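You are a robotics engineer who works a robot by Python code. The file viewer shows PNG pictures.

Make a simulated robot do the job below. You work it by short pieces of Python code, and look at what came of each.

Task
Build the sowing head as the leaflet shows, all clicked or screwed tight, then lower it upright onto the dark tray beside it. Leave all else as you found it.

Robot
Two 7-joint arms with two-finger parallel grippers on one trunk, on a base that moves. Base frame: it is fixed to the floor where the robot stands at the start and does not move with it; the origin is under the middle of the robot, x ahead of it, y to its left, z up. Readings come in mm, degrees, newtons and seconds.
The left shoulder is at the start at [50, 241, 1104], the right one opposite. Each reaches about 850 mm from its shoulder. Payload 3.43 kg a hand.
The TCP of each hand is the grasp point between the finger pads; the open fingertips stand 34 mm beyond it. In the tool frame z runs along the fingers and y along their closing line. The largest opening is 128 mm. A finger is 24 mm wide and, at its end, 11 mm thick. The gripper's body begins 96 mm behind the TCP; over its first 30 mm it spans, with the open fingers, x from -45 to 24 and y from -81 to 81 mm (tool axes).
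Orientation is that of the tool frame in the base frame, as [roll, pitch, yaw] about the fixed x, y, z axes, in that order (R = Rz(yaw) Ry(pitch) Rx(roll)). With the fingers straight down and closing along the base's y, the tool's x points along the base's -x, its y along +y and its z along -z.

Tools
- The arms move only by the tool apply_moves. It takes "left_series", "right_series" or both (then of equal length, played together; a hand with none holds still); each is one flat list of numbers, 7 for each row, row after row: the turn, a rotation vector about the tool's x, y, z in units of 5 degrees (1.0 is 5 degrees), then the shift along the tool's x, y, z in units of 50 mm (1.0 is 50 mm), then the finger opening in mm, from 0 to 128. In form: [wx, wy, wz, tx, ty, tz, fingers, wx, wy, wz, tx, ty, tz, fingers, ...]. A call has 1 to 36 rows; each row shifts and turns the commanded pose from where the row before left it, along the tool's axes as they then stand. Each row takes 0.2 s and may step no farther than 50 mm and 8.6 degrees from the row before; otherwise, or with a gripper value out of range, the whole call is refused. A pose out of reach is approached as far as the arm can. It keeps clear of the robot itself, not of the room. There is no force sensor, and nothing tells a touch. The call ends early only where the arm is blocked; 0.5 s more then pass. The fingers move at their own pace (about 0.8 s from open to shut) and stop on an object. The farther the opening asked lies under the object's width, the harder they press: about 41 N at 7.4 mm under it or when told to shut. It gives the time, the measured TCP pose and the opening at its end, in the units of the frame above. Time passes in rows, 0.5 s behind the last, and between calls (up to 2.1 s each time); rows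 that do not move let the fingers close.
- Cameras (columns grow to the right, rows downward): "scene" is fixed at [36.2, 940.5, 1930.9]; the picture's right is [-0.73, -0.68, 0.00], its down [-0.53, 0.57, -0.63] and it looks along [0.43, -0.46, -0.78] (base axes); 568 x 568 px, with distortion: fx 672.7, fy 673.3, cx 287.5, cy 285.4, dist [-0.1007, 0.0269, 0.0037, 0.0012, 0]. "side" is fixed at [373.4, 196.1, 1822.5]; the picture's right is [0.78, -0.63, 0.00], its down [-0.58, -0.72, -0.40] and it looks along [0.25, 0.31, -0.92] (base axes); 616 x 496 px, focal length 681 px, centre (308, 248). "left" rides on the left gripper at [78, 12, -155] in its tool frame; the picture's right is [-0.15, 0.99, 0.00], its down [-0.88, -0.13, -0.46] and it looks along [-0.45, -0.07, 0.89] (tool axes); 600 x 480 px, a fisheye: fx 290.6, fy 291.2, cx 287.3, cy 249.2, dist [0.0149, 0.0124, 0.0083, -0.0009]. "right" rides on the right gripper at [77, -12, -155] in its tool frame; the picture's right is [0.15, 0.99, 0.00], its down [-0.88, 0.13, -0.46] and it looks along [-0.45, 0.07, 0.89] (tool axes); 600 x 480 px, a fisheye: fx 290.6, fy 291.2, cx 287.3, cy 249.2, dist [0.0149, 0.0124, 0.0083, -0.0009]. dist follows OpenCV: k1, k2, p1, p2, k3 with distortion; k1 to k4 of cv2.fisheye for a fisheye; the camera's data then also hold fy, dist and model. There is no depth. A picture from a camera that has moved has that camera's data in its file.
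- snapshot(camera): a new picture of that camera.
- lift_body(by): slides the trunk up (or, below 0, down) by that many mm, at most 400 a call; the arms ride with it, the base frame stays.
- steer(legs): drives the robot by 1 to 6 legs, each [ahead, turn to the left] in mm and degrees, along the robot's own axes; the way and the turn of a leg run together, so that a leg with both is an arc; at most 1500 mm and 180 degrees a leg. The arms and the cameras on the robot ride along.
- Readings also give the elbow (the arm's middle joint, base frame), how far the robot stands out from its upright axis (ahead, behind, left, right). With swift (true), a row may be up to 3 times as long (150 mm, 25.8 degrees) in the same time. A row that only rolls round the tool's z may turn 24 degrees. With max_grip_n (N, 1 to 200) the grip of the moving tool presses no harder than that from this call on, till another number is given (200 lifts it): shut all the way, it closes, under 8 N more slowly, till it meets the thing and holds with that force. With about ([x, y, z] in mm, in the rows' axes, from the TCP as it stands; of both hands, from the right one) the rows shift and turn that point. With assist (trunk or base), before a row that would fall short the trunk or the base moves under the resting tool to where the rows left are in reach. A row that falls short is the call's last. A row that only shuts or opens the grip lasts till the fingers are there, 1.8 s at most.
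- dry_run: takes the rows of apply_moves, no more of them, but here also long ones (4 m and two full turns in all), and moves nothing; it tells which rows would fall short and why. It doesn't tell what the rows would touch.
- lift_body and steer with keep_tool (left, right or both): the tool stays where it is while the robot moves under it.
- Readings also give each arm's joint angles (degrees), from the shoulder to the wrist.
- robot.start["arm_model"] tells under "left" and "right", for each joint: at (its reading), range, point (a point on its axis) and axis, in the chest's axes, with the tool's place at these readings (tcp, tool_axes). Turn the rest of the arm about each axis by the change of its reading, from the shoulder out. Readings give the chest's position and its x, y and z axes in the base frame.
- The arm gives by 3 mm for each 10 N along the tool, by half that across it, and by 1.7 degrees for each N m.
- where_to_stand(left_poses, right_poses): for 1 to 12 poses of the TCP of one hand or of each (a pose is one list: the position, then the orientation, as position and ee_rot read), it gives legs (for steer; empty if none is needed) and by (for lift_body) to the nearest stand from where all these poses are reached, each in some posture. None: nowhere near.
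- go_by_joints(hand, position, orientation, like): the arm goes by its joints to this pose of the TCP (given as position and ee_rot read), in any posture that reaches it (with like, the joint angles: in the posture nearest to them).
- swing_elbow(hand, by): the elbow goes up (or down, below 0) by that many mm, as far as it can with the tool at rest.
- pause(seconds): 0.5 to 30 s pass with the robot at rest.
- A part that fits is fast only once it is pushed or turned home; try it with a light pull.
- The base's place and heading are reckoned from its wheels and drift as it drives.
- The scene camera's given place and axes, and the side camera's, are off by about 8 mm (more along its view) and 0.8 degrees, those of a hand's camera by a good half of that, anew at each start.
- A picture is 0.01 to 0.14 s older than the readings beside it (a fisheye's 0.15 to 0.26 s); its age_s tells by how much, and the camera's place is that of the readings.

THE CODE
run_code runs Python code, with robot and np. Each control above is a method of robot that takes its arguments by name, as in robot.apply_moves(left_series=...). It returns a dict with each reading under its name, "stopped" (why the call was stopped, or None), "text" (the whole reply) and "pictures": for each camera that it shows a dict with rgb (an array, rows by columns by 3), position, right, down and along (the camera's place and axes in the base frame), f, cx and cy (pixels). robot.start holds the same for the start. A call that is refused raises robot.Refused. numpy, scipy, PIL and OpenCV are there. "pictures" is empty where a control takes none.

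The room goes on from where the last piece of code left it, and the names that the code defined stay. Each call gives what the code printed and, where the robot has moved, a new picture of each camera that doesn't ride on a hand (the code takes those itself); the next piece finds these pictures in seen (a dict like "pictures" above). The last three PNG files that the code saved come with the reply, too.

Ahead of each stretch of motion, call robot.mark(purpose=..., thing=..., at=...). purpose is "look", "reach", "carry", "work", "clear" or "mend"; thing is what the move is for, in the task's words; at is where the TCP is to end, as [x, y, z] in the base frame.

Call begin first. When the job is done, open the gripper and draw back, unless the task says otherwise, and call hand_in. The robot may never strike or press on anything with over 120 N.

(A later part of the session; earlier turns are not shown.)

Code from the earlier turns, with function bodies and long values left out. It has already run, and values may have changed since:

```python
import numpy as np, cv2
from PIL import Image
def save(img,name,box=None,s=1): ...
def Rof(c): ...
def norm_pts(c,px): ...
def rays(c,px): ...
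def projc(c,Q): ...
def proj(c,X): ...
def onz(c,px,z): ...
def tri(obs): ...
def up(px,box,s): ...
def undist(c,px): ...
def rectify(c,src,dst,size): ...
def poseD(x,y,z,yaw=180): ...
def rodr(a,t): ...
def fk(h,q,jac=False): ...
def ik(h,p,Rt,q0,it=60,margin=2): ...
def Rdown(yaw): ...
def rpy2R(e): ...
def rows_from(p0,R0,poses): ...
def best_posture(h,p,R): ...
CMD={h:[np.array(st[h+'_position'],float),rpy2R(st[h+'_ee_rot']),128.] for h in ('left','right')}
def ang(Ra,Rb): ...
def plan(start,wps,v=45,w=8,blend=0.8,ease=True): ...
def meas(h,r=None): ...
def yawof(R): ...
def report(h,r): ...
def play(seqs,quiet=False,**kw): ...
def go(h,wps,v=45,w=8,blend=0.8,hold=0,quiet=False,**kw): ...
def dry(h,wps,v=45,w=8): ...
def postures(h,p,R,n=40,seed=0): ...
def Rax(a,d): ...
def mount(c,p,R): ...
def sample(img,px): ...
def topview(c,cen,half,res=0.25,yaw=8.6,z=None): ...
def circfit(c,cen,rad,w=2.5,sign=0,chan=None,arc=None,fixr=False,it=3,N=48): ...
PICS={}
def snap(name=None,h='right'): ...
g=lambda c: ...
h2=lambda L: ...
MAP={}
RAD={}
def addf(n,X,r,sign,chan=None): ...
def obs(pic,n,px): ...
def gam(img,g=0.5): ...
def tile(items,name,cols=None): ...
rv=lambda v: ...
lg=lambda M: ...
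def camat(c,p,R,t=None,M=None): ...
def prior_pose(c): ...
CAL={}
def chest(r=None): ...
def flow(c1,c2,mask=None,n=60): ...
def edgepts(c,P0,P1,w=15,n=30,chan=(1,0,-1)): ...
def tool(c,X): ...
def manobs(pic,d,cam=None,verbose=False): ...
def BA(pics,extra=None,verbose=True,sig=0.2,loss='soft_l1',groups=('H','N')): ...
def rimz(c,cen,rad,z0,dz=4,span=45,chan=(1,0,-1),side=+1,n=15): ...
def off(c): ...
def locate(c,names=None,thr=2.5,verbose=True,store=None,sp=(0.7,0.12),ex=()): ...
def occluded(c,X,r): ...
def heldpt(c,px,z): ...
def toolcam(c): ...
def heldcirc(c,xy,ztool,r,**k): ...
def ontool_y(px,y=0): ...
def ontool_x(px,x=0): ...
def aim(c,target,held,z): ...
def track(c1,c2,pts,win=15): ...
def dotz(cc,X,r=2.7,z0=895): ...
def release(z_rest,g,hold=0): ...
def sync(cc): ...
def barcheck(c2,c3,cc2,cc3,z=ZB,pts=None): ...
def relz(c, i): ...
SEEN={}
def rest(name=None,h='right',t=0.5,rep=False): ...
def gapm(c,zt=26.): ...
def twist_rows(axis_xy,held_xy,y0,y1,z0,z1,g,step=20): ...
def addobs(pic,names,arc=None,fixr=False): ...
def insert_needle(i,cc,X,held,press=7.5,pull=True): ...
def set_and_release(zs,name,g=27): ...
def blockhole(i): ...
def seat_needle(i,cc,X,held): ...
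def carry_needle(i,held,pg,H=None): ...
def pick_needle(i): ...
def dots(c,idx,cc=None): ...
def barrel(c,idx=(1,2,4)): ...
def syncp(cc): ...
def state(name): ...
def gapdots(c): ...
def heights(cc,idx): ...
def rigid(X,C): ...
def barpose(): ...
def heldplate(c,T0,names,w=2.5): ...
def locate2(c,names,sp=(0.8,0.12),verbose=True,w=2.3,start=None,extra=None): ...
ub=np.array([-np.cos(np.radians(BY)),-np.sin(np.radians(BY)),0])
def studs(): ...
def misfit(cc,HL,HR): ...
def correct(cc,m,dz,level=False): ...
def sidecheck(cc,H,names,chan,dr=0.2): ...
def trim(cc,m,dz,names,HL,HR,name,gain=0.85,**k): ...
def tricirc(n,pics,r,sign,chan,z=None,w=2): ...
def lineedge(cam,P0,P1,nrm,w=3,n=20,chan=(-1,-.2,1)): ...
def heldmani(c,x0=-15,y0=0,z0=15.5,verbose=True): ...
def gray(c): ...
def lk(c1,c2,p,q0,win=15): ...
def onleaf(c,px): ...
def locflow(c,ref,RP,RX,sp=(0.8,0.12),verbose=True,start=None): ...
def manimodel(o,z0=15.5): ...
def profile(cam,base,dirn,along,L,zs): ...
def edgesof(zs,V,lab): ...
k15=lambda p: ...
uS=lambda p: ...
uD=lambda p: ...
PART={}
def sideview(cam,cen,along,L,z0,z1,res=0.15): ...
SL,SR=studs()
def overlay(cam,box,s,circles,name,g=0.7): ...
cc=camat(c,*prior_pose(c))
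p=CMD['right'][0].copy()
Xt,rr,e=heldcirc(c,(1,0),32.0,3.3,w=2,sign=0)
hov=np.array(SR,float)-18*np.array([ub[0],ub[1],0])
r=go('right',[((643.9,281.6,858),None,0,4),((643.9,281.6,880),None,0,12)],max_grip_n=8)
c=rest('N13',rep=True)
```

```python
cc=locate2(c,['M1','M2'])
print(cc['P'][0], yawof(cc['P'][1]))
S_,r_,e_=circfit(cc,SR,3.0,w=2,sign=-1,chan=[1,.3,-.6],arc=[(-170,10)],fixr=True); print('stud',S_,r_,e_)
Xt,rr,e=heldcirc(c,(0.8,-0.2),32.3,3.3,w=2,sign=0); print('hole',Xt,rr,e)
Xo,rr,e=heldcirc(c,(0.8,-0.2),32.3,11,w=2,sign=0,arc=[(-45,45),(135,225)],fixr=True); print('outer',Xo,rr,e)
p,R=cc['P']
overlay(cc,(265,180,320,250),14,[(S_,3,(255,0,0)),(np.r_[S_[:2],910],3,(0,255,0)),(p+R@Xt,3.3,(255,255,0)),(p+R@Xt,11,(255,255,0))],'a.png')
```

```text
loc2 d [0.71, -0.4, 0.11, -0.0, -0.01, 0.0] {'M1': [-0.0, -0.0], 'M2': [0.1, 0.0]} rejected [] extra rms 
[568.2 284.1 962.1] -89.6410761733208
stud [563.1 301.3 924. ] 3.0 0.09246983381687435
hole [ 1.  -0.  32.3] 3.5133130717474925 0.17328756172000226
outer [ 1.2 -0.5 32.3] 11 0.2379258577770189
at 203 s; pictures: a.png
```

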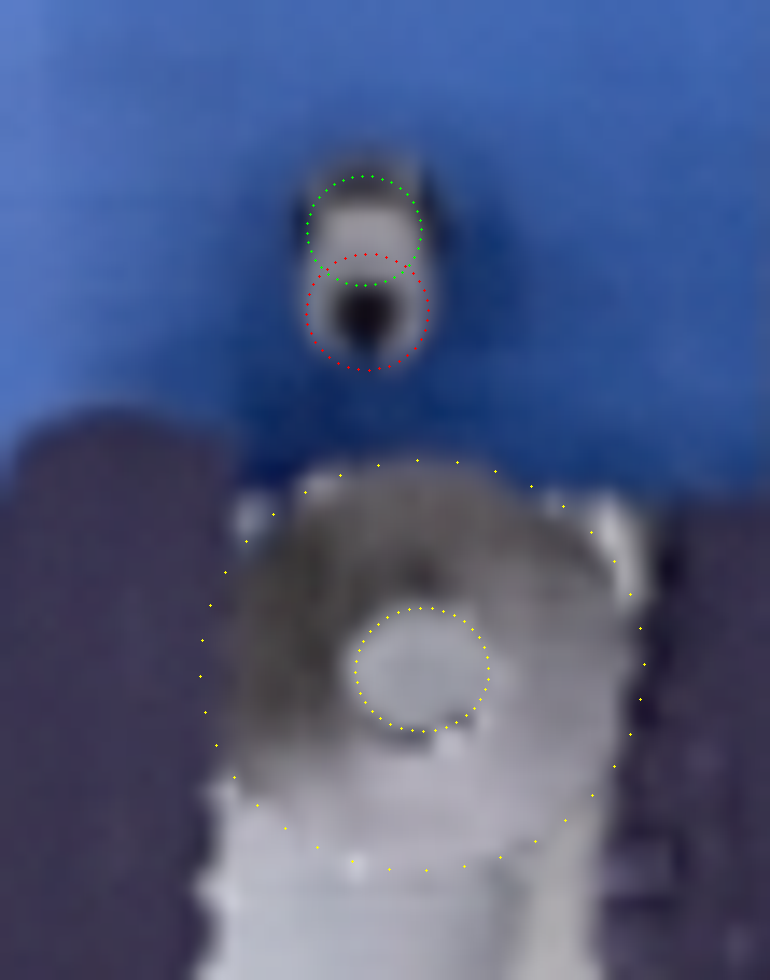

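```python
syncp(cc)
SRx=np.array([563.05,301.4,924.]); HW=np.array([0.9,-0.15,33.0])
t=aim(cc,SRx,HW,960.0); print(t)
go('right',[(t,None,0,12)],max_grip_n=8)
c=rest('N14',rep=True)
cc=locate2(c,['M1','M2']); p,R=cc['P']; print(p, 'stud in tool',tool(cc,SRx))
Xt,rr,e=heldcirc(c,(0.8,-0.2),32.3,3.3,w=2,sign=0); print('hole',Xt,rr,e)
overlay(cc,(265,190,325,260),14,[(SRx,3,(255,0,0)),(p+R@HW,3.3,(255,255,0))],'a.png')
```

```text
[563.2 300.5 960. ]
right t=204.3 p=[560.7 300.  961.7] err=[-2.5 -0.5  1.7] rerr=[-0.1, -0.1, -0.3] g=20.0 q=[108, 50, -107, 132, -83, 80, -3] 
right t=204.8 p=[560.6 299.8 961.7] err=[-2.6 -0.7  1.7] rerr=[-0.0, 0.0, -0.2] g=20.0 q=[108, 50, -107, 132, -83, 80, -3] 
loc2 d [0.8, -0.47, -0.27, -0.01, -0.01, -0.02] {'M1': [0.0, 0.1], 'M2': [0.0, -0.1]} rejected [] extra rms 
[561.4 300.  961.2] stud in tool [ 1.4  1.6 37.2]
hole [ 0.6 -0.3 32.3] 3.588810016427018 0.20194088206372696
at 205 s; pictures: scene, side, a.png
```

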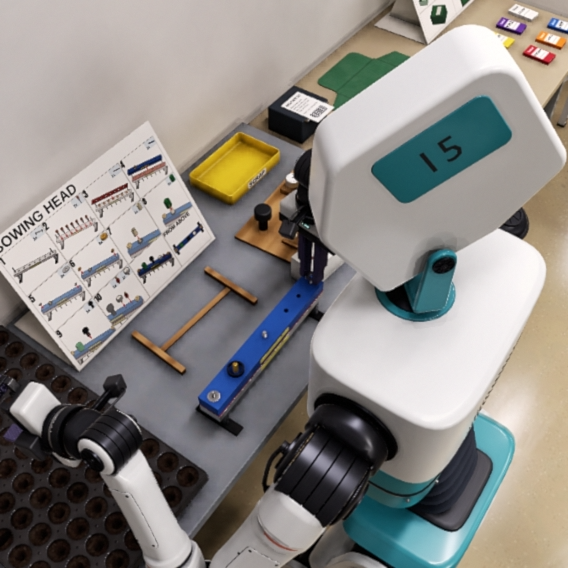

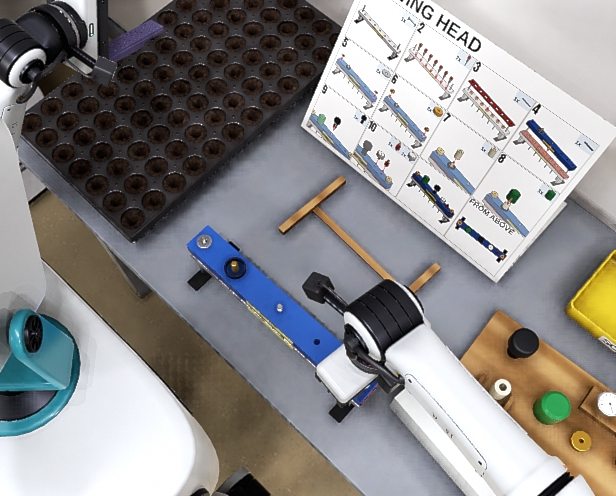

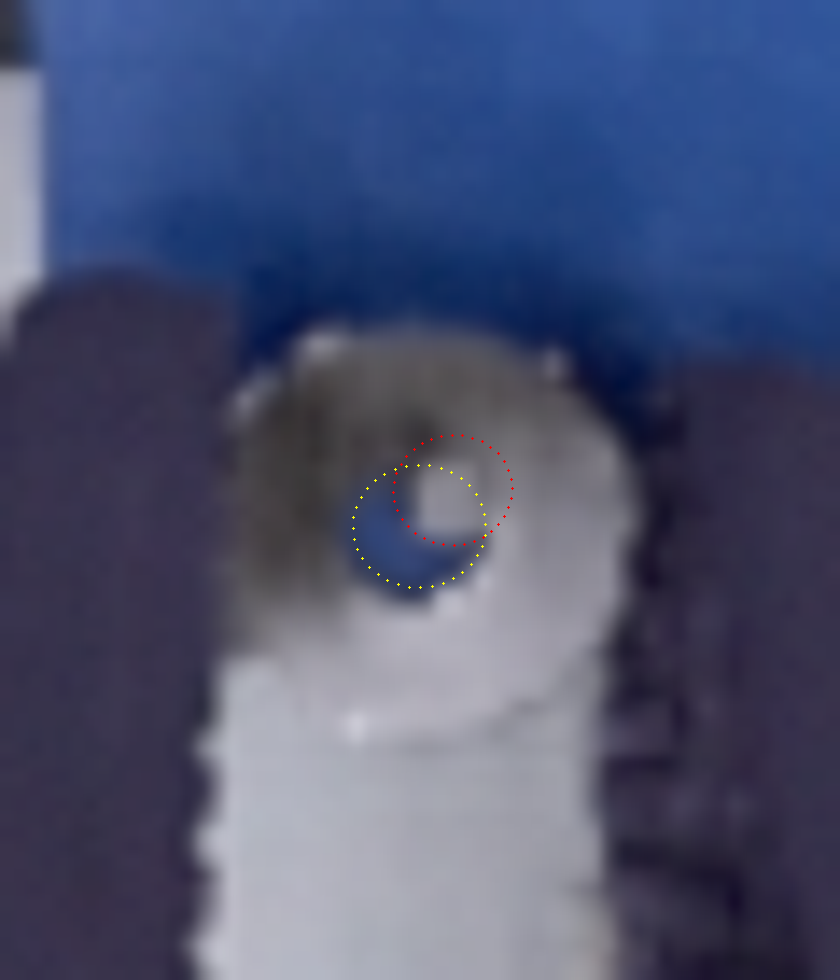

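```python
syncp(cc)
t=aim(cc,SRx,HW,959.5); print(t)
go('right',[(t,None,0,6)],max_grip_n=8)
c=rest('N15',rep=True)
cc=locate2(c,['M1','M2']); p,R=cc['P']; print(p, 'stud in tool',tool(cc,SRx))
overlay(cc,(265,190,325,260),14,[(SRx,3,(255,0,0)),(p+R@HW,3.3,(255,255,0))],'a.png')
```

```text
[563.2 300.5 959.5]
right t=205.6 p=[563.3 301.7 957.7] err=[ 0.1  1.2 -1.8] rerr=[-0.0, 0.0, -0.2] g=20.0 q=[108, 50, -107, 131, -83, 80, -4] 
right t=206.1 p=[563.3 301.7 957.8] err=[ 0.1  1.2 -1.7] rerr=[-0.0, 0.0, -0.2] g=20.0 q=[108, 50, -107, 131, -83, 80, -3] 
loc2 d [0.21, -1.1, -0.26, -0.02, -0.0, -0.03] {'M1': [0.1, 0.1], 'M2': [-0.1, -0.1]} rejected [] extra rms 
[563.9 300.7 958.2] stud in tool [ 0.7 -0.9 34.2]
at 206 s; pictures: scene, side, a.png
```

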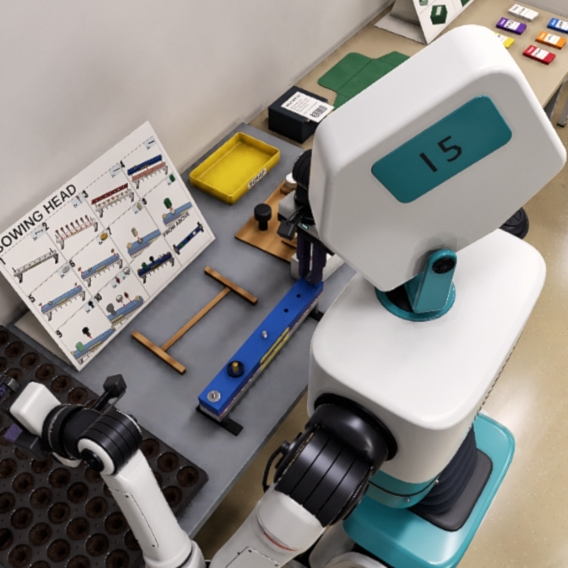

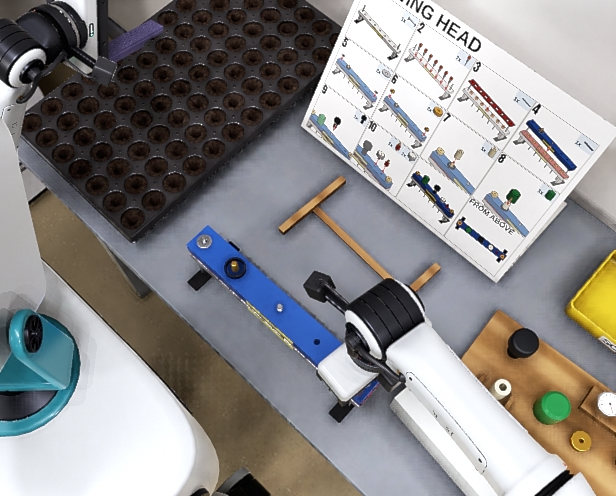

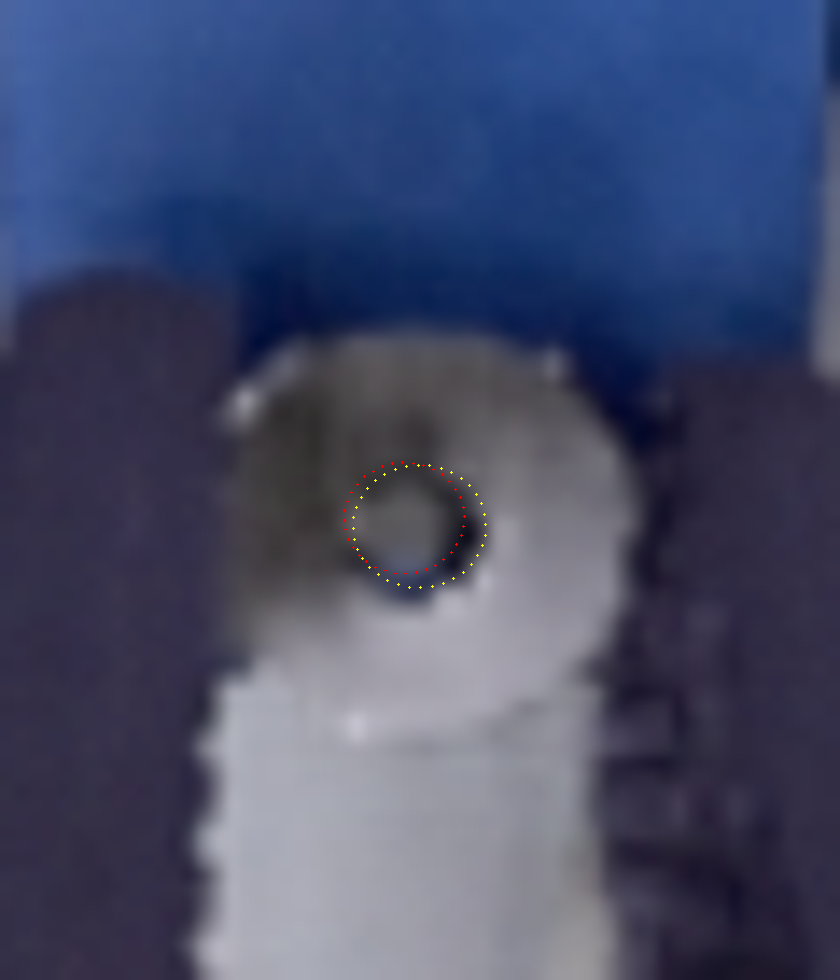

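```python
syncp(cc)
t=aim(cc,SRx,HW,946.0); t[0]+=0.2; print(t)
robot.mark(purpose='carry',thing='washer 2 onto the right stud',at=t.round(1).tolist())
go('right',[(np.r_[t[:2],955],None,0,2),(t,None,0,5)],max_grip_n=8)
c=rest('N16',rep=True)
cc=locate2(c,['M1','M2']); p,R=cc['P']; print(p, 'stud in tool',tool(cc,SRx))
overlay(cc,(265,190,325,260),14,[(SRx,3,(255,0,0)),(p+R@HW,3.3,(255,255,0))],'a.png')
```

```text
[563.4 300.5 946. ]
right t=207.4 p=[562.9 300.3 947.8] err=[-0.5 -0.2  1.8] rerr=[0.1, 0.0, -0.2] g=20.0 q=[107, 50, -108, 131, -85, 79, -3] 
right t=207.9 p=[562.9 300.3 947.8] err=[-0.5 -0.2  1.8] rerr=[-0.0, 0.0, -0.2] g=20.0 q=[107, 50, -108, 131, -85, 79, -3] 
loc2 d [-0.04, -0.95, -0.05, -0.01, 0.0, 0.03] {'M1': [-0.1, 0.0], 'M2': [0.1, -0.0]} rejected [] extra rms 
[562.9 299.6 947.8] stud in tool [ 1.8  0.2 23.8]
at 208 s; pictures: scene, side, a.png
```

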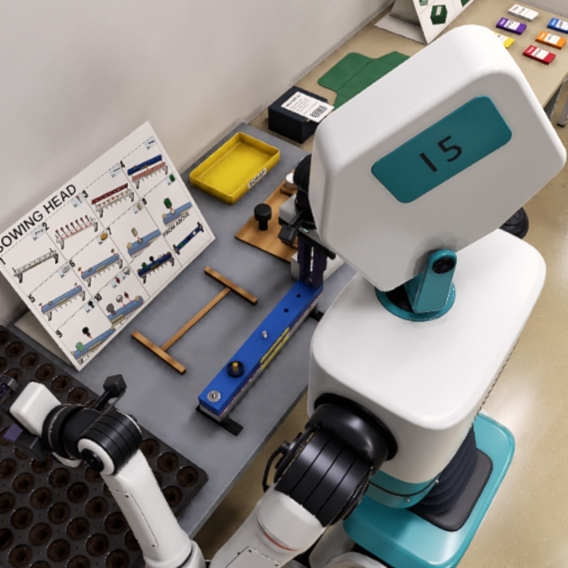

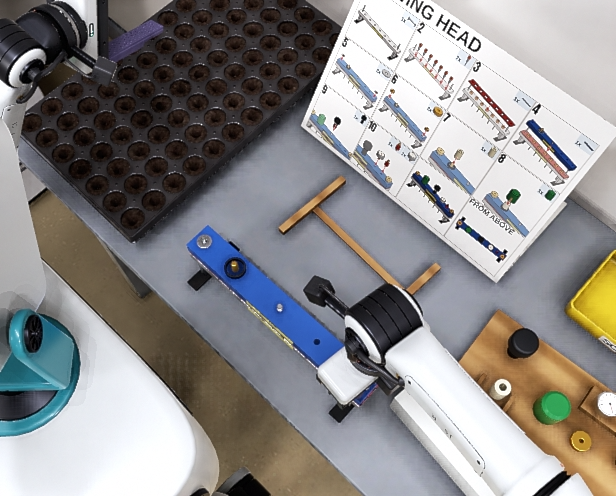

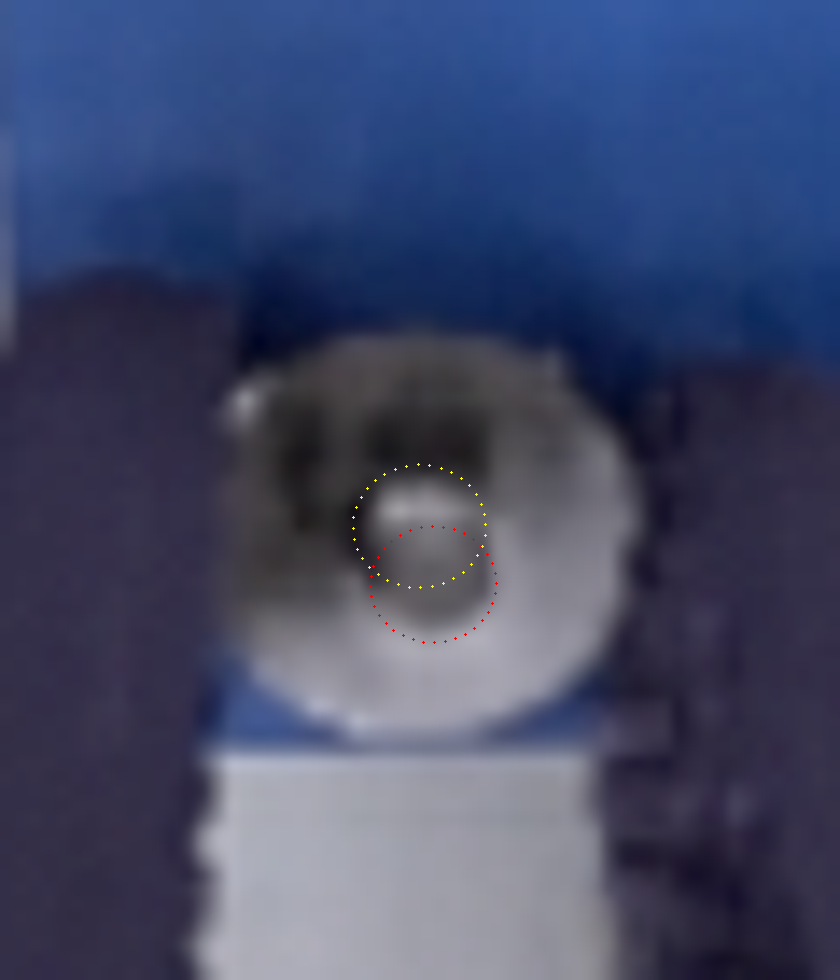

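```python
for k,v in PICS.items():
    if 'tcp' in v and v['tcp'][0][0]>660 and v['tcp'][0][1]<260: print(k,v['tcp'][0].round(),round(yawof(v['tcp'][1])),v['g'])
print(MAP.keys(), PART)
```

```text
N1 [744.  16. 884.] -67 36.4
N2 [747.  14. 862.] -67 29.8
N3 [748.  13. 891.] -67 19.9
N7 [811. 120. 910.] -83 28.9
N8 [811. 122. 861.] -83 29.3
(c, cen, half, res=0.25, yaw=8.6, z=None)
dict_keys(['H1', 'H2', 'H3', 'H4', 'H5', 'H6', 'H7', 'GL', 'GR', 'G1', 'G2', 'G3', 'G4', 'G7', 'BL', 'N1', 'N2', 'N3', 'N4', 'N5', 'G6', 'BR', 'B2', 'G5', 'B1', 'N6', 'N7', 'J3', 'J4', 'J5', 'J6', 'J7', 'K1', 'O1', 'O2', 'O3', 'O4', 'O5', 'O6', 'O7', 'K2', 'K3', 'K4', 'K5', 'K6', 'K7', 'SP', 'CS', 'M1', 'M2', 'U1', 'U2']) {'W2': array([746.7,  14.9, 829.4]), 'W1': array([810.5, 120.5, 829.5]), 'U1': array([761.6,  56.8, 841.7]), 'U2': array([789.2,  -4.3, 841.5]), 'FI': array([723.3, 178.5, 859.9]), 'CP': array([759.5, 114.6, 871.2]), 'KN': array([784.5, 206.2, 886.6]), 'GA': array([820.4,  69. , 865.9]), 'VA': array([833.5,   6.1, 869.1])}
at 208 s; pictures: none, as the robot has not moved
```

```python
tile([(PICS['N3']['rgb'],(50,0,550,400),2),(PICS['N7']['rgb'],(50,0,550,400),2)],'a.png')
c3=PICS['N3']; Image.fromarray(gam(topview(camat(c3,*prior_pose(c3)),(780,60,841.5),(130,100),res=0.25,yaw=0),0.8)).save('b.png')
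```

```text
at 208 s; pictures: a.png, b.png
```

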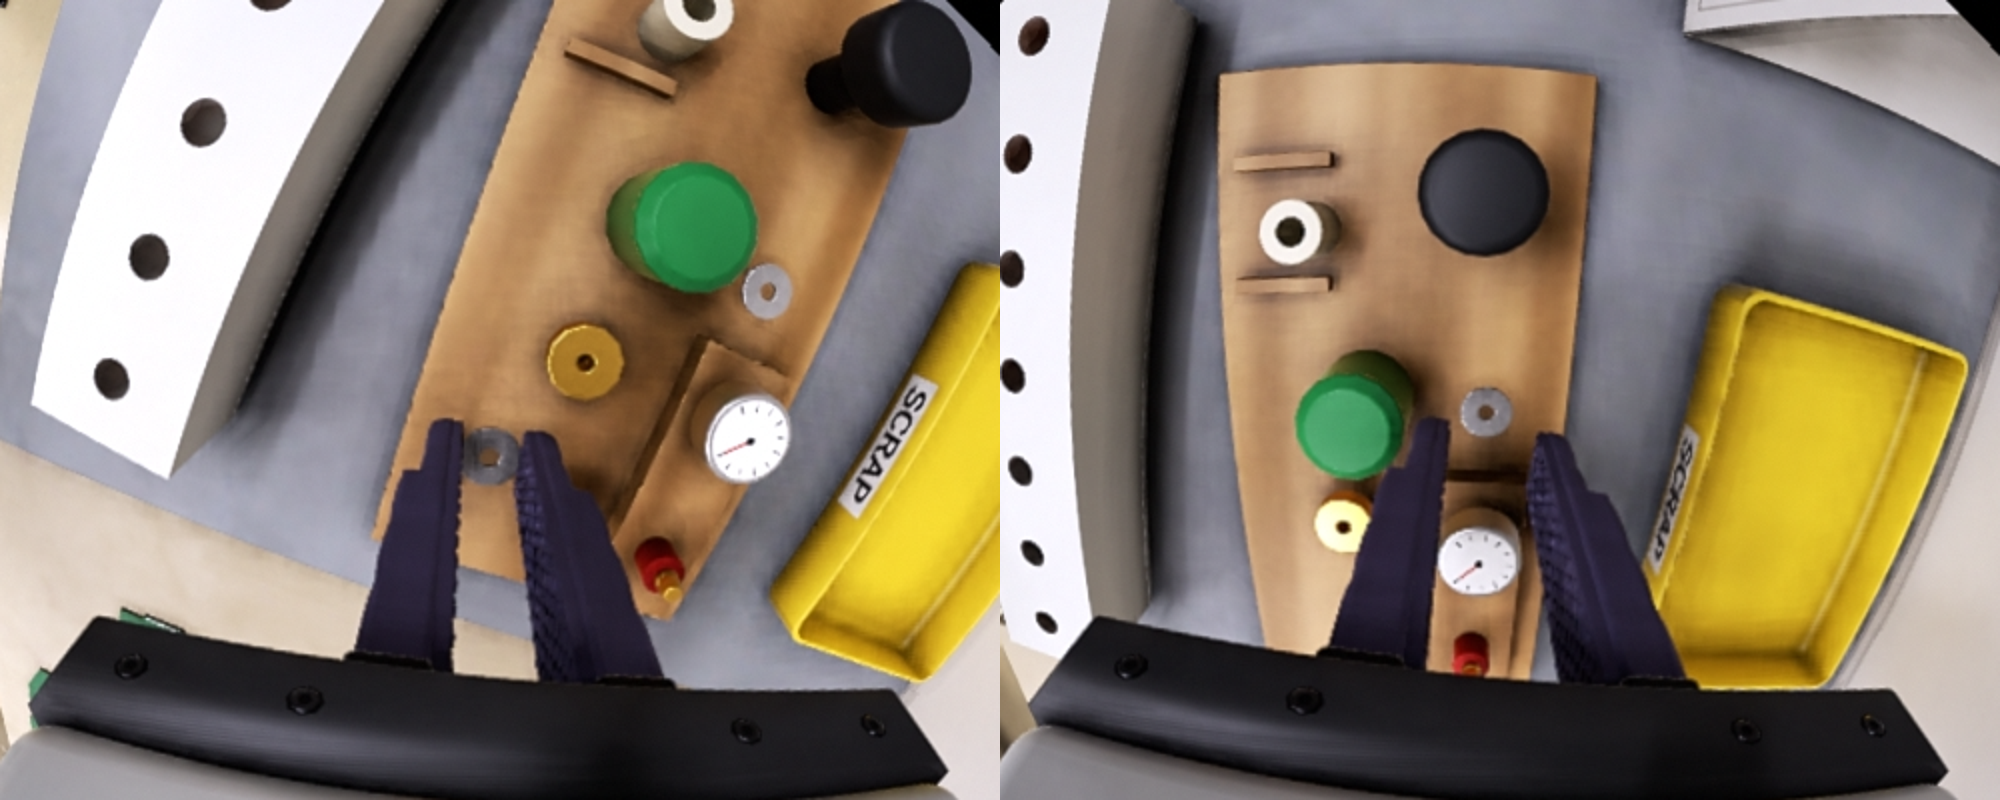

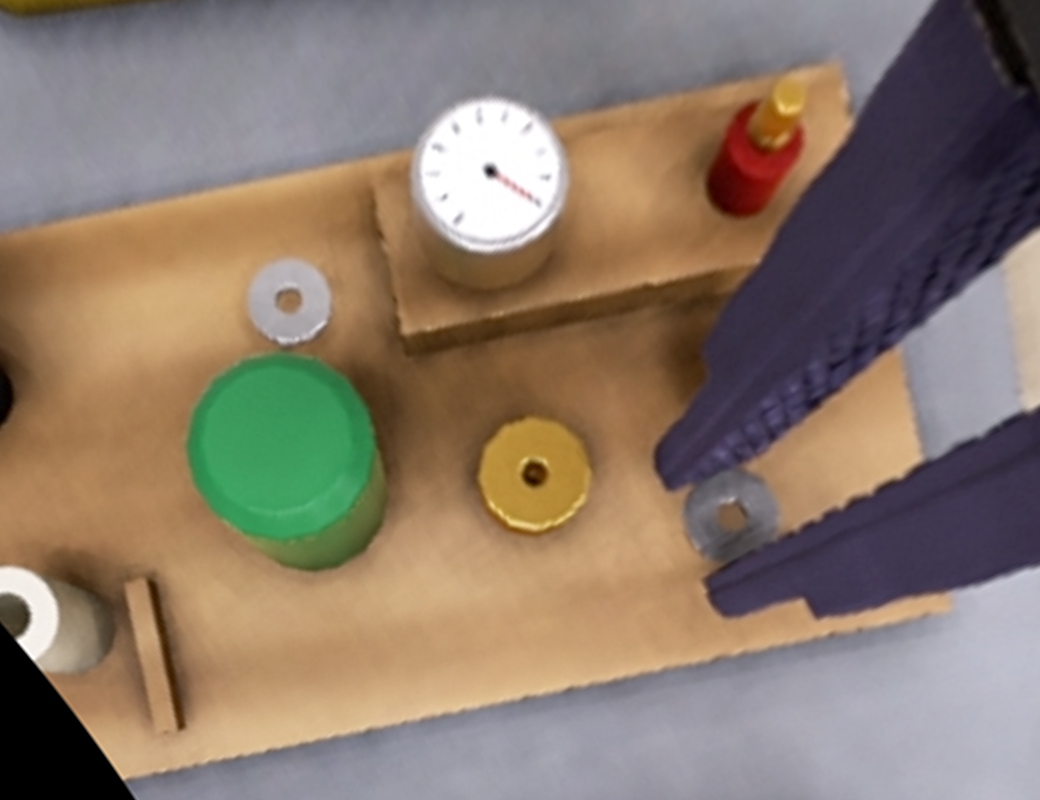

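```python
syncp(cc)
p=CMD['right'][0].copy(); p[2]=945.3
go('right',[(p,None,0,4)],max_grip_n=8,quiet=True)
robot.mark(purpose='clear',thing='washer 2',at=p.round(1).tolist())
play({'right':[(p,CMD['right'][1],30)]},max_grip_n=200,quiet=True)
U1=PART['U1']; RU=Rdown(-79)
robot.mark(purpose='reach',thing='brass nut 1',at=[U1[0],U1[1],863])
go('right',[(p+[0,0,30],None,30,25),((650,200,975),None,38),((U1[0]-8,U1[1]+10,935),RU,38),((U1[0],U1[1],912),RU,38,25)],v=48)
c=rest('U1a',rep=True)
cc=locate2(c,['U1','U2','O1','O2','O3']); print(cc['P'][0], tool(cc,U1))
save(c['rgb'],'a.png',None,2)
sd=dict(CAL['D0']); sd['rgb']=SEEN['U1a']['side']['rgb']; q=proj(sd,SR)[0].astype(int); q2=proj(sd,SL)[0].astype(int)
tile([(sd['rgb'],(q2[0]-25,q2[1]-25,q2[0]+25,q2[1]+25),10),(sd['rgb'],(q[0]-25,q[1]-25,q[0]+25,q[1]+25),10)],'b.png')
```

```text
right t=211.9 p=[760.2  57.4 912.8] err=[-1.4  0.6  0.8] rerr=[-0.17, 0.37, 0.1] g=38.0 q=[100, 63, -111, 81, -83, 79, -77] 
right t=212.4 p=[760.2  57.5 913.1] err=[-1.4  0.7  1.1] rerr=[-0.25, 0.26, -0.0] g=38.0 q=[101, 64, -112, 81, -84, 79, -77] 
loc2 d [0.34, -0.02, -0.45, 0.02, -0.02, 0.02] {'U1': [0.6, -0.1], 'U2': [-0.2, 0.0], 'O3': [-0.0, 0.1]} rejected ['O1', 'O2'] extra rms 
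[760.1  57.9 912.6] [-1.2  1.6 70.9]
at 212 s; pictures: scene, side, a.png, b.png
```

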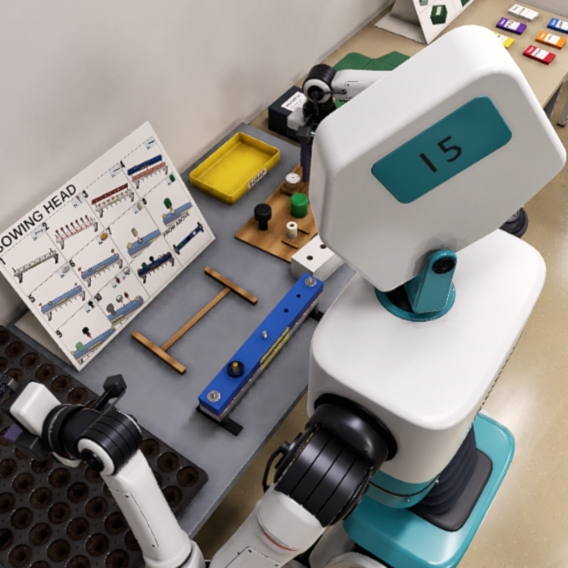

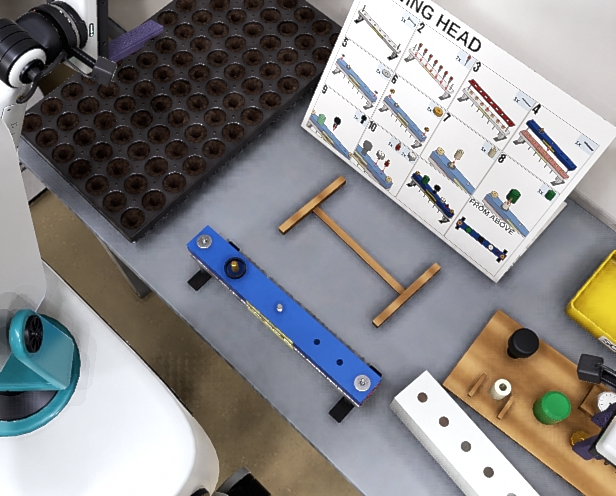

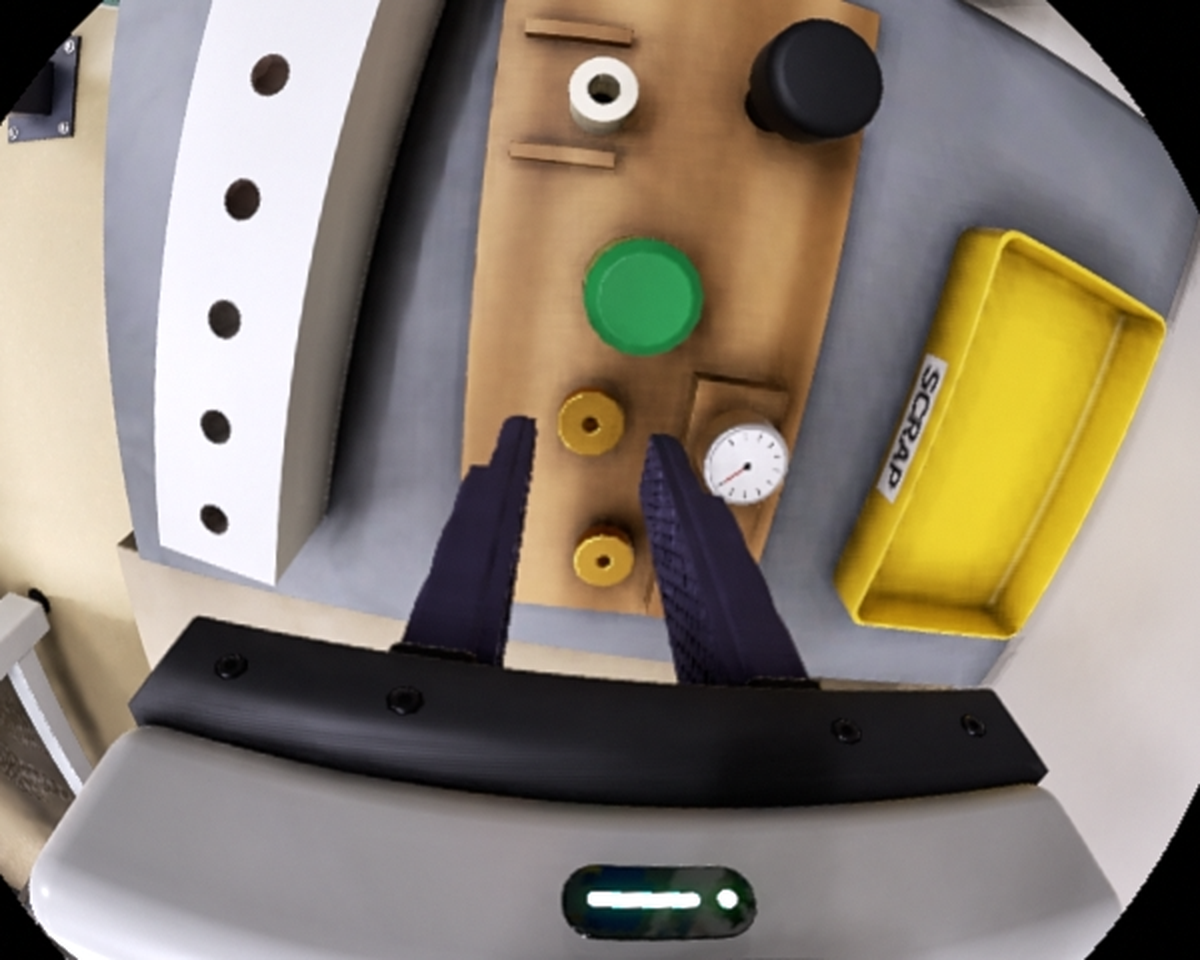

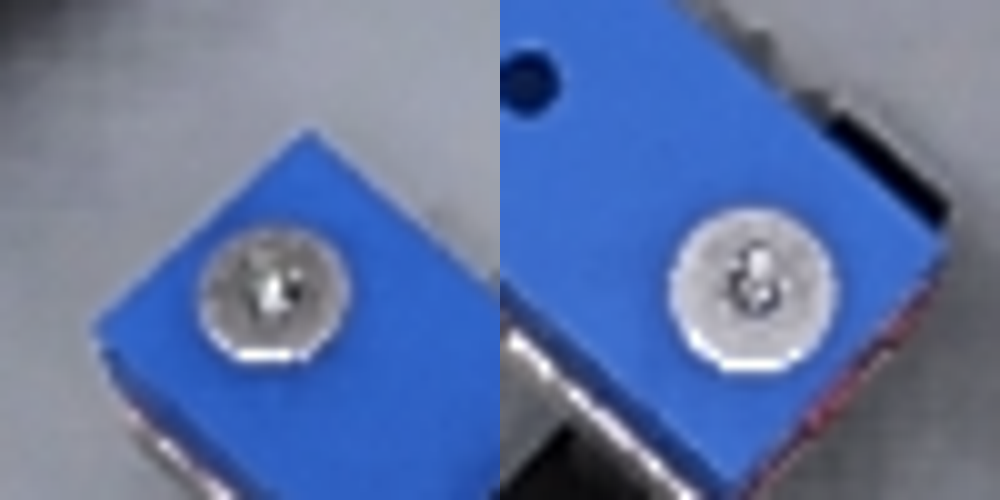

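```python
Xn,rr,e=circfit(cc,U1,14,w=2.5,sign=0); print('outer',Xn,rr,e)
Xh,rr,e=circfit(cc,U1,3.2,w=2,sign=0); print('hole',Xh,rr,e)
syncp(cc)
t=np.array([Xh[0],Xh[1],863.5])
go('right',[(t+[0,0,12],None,38,25),(t,None,36,8)])
c=rest('U1b',rep=True)
cc=locate2(c,['U1','U2','O3','O4']); print(cc['P'][0], tool(cc,Xh))
zt=cc['P'][0][2]-841.6
print(heldcirc(c,(0,0),zt,3.2,w=2,sign=0), heldcirc(c,(0,0),zt,14,w=2.5,sign=0,arc=[(-60,60),(120,240)]))
save(c['rgb'],'a.png',(200,130,400,330),5)
```

```text
outer [761.4  56.9 841.7] 13.571151950228776 0.17684558500437664
hole [761.2  56.5 841.7] 3.3028424181413265 0.09306832270342036
right t=213.7 p=[760.7  55.8 862. ] err=[-0.5 -0.7 -1.5] rerr=[-0.06, 0.29, 0.0] g=36.0 q=[94, 62, -112, 78, -84, 73, -78] 
right t=214.2 p=[760.8  55.9 862.1] err=[-0.4 -0.6 -1.4] rerr=[-0.06, 0.29, 0.0] g=36.0 q=[94, 62, -112, 78, -84, 73, -78] 
loc2 d [0.9, 1.49, 0.49, 0.06, 0.01, 0.02] {'U1': [0.5, 0.0], 'U2': [-0.1, -0.0], 'O3': [-0.1, 0.0], 'O4': [0.1, -0.1]} rejected [] extra rms 
[761.9  57.6 863.1] [-1.  -0.8 21.3]
(array([-0.9, -0.7, 21.5]), np.float64(3.3413817461707445), 0.09049487206100282) (array([-0.9, -0.7, 21.5]), np.float64(13.610452177941834), 0.12623663113601324)
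at 214 s; pictures: scene, side, a.png
```

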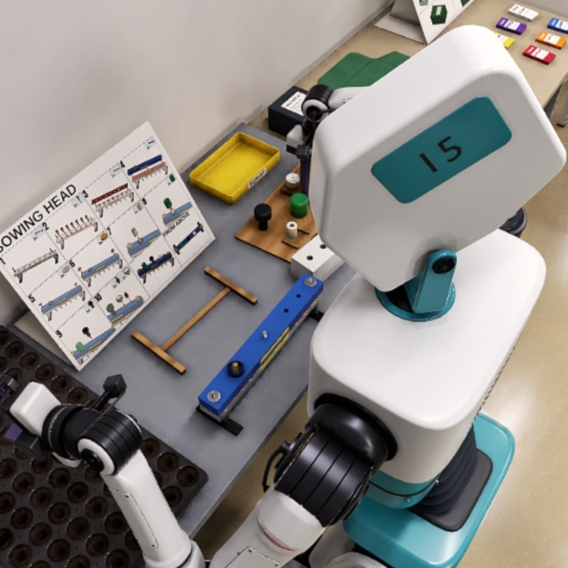

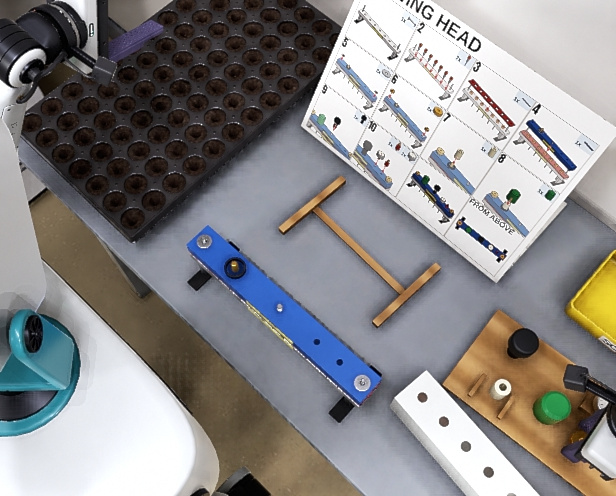

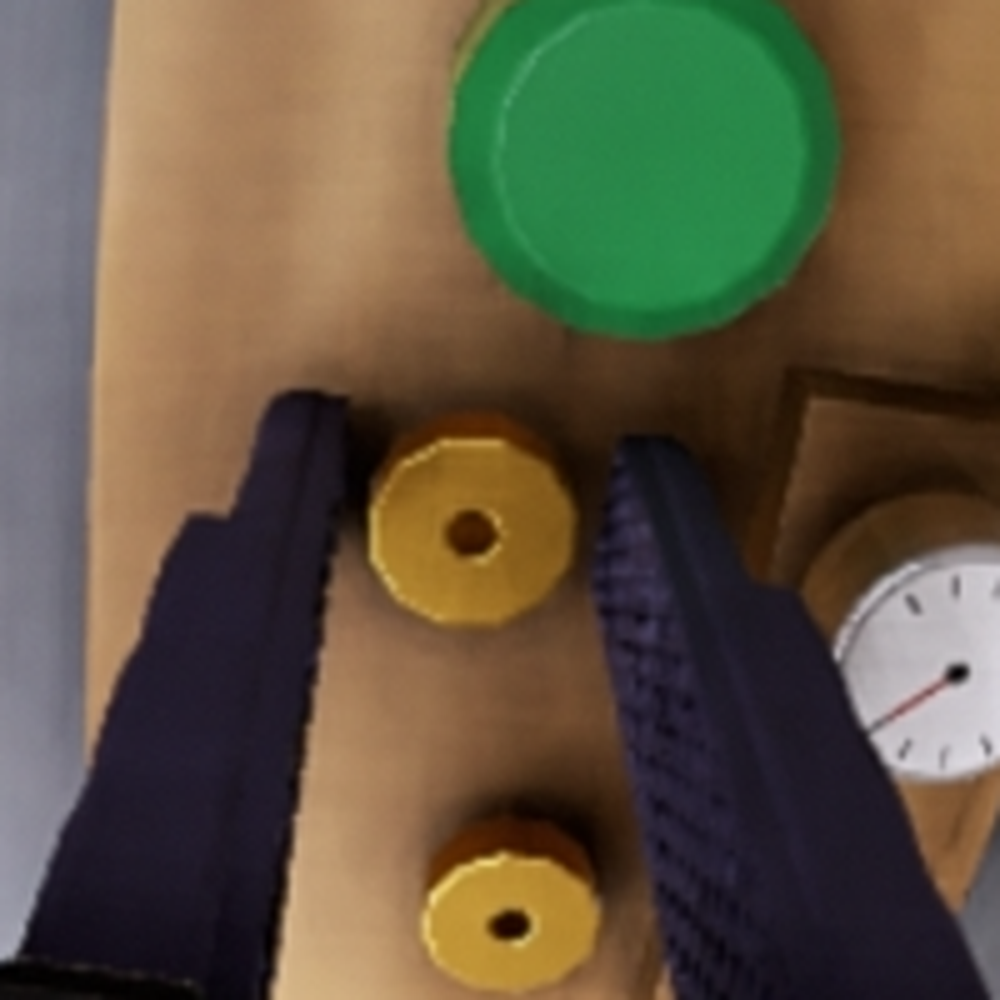

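```python
syncp(cc)
p=CMD['right'][0].copy()
play({'right':[(p,CMD['right'][1],0)]},max_grip_n=200)
c=rest('U1c',rep=True)
cc=locate2(c,['U2','O3','O4']); print(cc['P'][0])
zt=cc['P'][0][2]-841.6
print(heldcirc(c,(-1,0),zt,3.2,w=2,sign=0), heldcirc(c,(-1,0),zt,13.6,w=2.5,sign=0,arc=[(-50,50),(130,230)]))
save(c['rgb'],'a.png',(200,130,400,330),5)
Y0=66
hov=SRx+25*(Rdown(Y0)@[1,0,0]); hov[2]=963
wps=[(p+[0,0,25],None,0,20),(p+[-10,10,85],Rdown(-70),0),((640,190,970),Rdown(10),0),(hov,Rdown(Y0),0)]
print(hov); print(dry('right',wps,v=45,w=8.3))
```

```text
right t=215.0 p=[760.7  55.7 862.1] err=[-1.2 -1.9 -1. ] rerr=[-0.06, 0.29, 0.0] g=26.6 q=[94, 62, -112, 78, -84, 73, -78] 
right t=215.5 p=[760.8  55.8 862.1] err=[-1.1 -1.8 -1. ] rerr=[-0.06, 0.29, 0.0] g=26.6 q=[94, 62, -112, 78, -84, 73, -78] 
loc2 d [0.71, 1.46, 0.45, 0.01, -0.01, 0.02] {'U2': [0.0, 0.0], 'O3': [-0.1, -0.0], 'O4': [0.1, -0.0]} rejected [] extra rms 
[761.7  57.6 863. ]
(array([-0.8, -0.5, 21.4]), np.float64(3.375552672219372), 0.07214892758159852) (array([-0.8, -0.7, 21.4]), np.float64(13.55041062982167), 0.18647013066453955)
[552.9 278.6 963. ]
every row is in reach
at 216 s; pictures: scene, side, a.png
```

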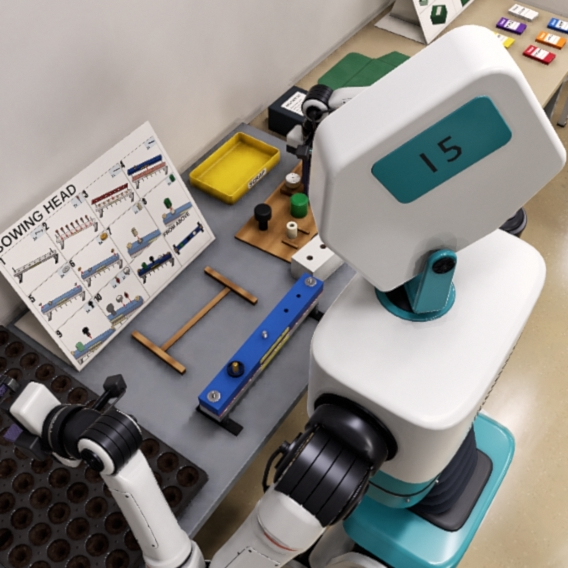

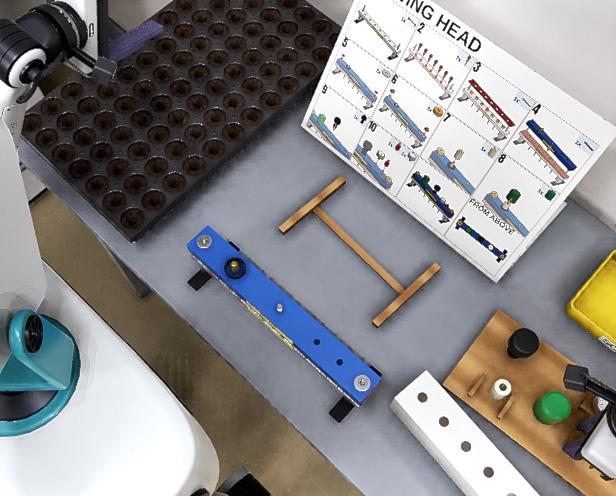

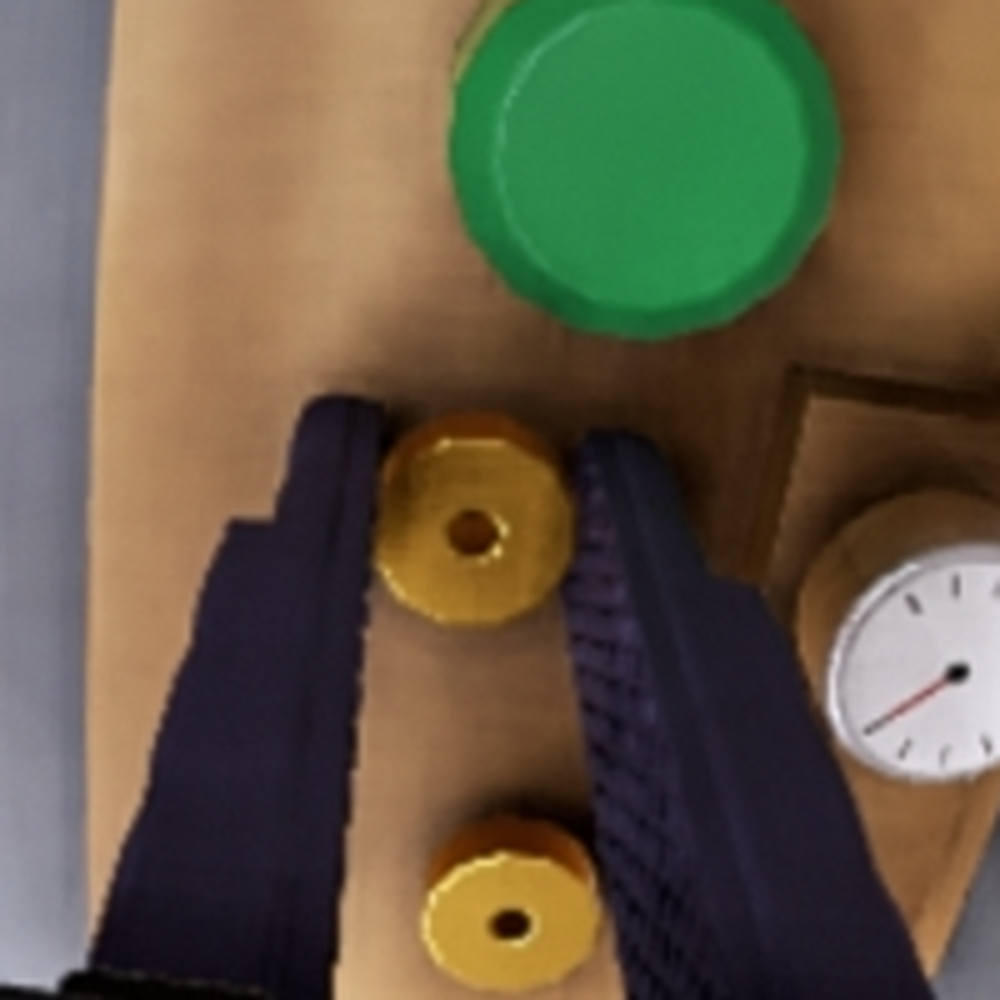

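```python
hov=SRx+32*(Rdown(Y0)@[1,0,0]); hov[2]=964
robot.mark(purpose='carry',thing='brass nut 1 to the right stud',at=hov.round(1).tolist())
wps=[(p+[0,0,25],None,0,20),(p+[-10,10,85],Rdown(-70),0),((640,185,968),Rdown(12),0),(hov,Rdown(Y0),0)]
go('right',wps,v=45,w=8.3)
c=rest('U1d',rep=True)
cc=locate2(c,['M1','M2','O5','O6','O7']); print(cc['P'][0], tool(cc,SRx))
print(heldcirc(c,(-1,0),21.4,3.2,w=2,sign=0))
overlay(cc,(0,0,600,480),2,[(SRx,3,(255,0,0)),(np.r_[SRx[:2],912],11,(0,255,0))]+[(MAP[n],RAD[n],(255,255,0)) for n in ['M1','M2','O5','O6','O7']],'a.png',g=1)
```

```text
right t=220.0 p=[550.3 271.8 962.6] err=[ 0.3 -0.4 -1.4] rerr=[0.08, 0.18, -0.0] g=26.6 q=[105, 58, -103, 135, -84, 84, -161] 
right t=220.5 p=[550.2 271.8 962.4] err=[ 0.2 -0.4 -1.6] rerr=[0.08, 0.18, -0.1] g=26.6 q=[105, 58, -103, 135, -84, 84, -161] 
loc2 d [0.86, 0.26, 0.43, -0.04, -0.03, 0.03] {'M1': [-0.5, -0.0], 'M2': [0.5, 0.0], 'O5': [-0.0, 0.0]} rejected ['O6', 'O7'] extra rms 
[550.6 273.1 962.8] [-30.9   0.   38.8]
(array([-0.6, -0.1, 21.4]), np.float64(3.330871664279018), 0.07147688722927081)
at 220 s; pictures: scene, side, a.png
```

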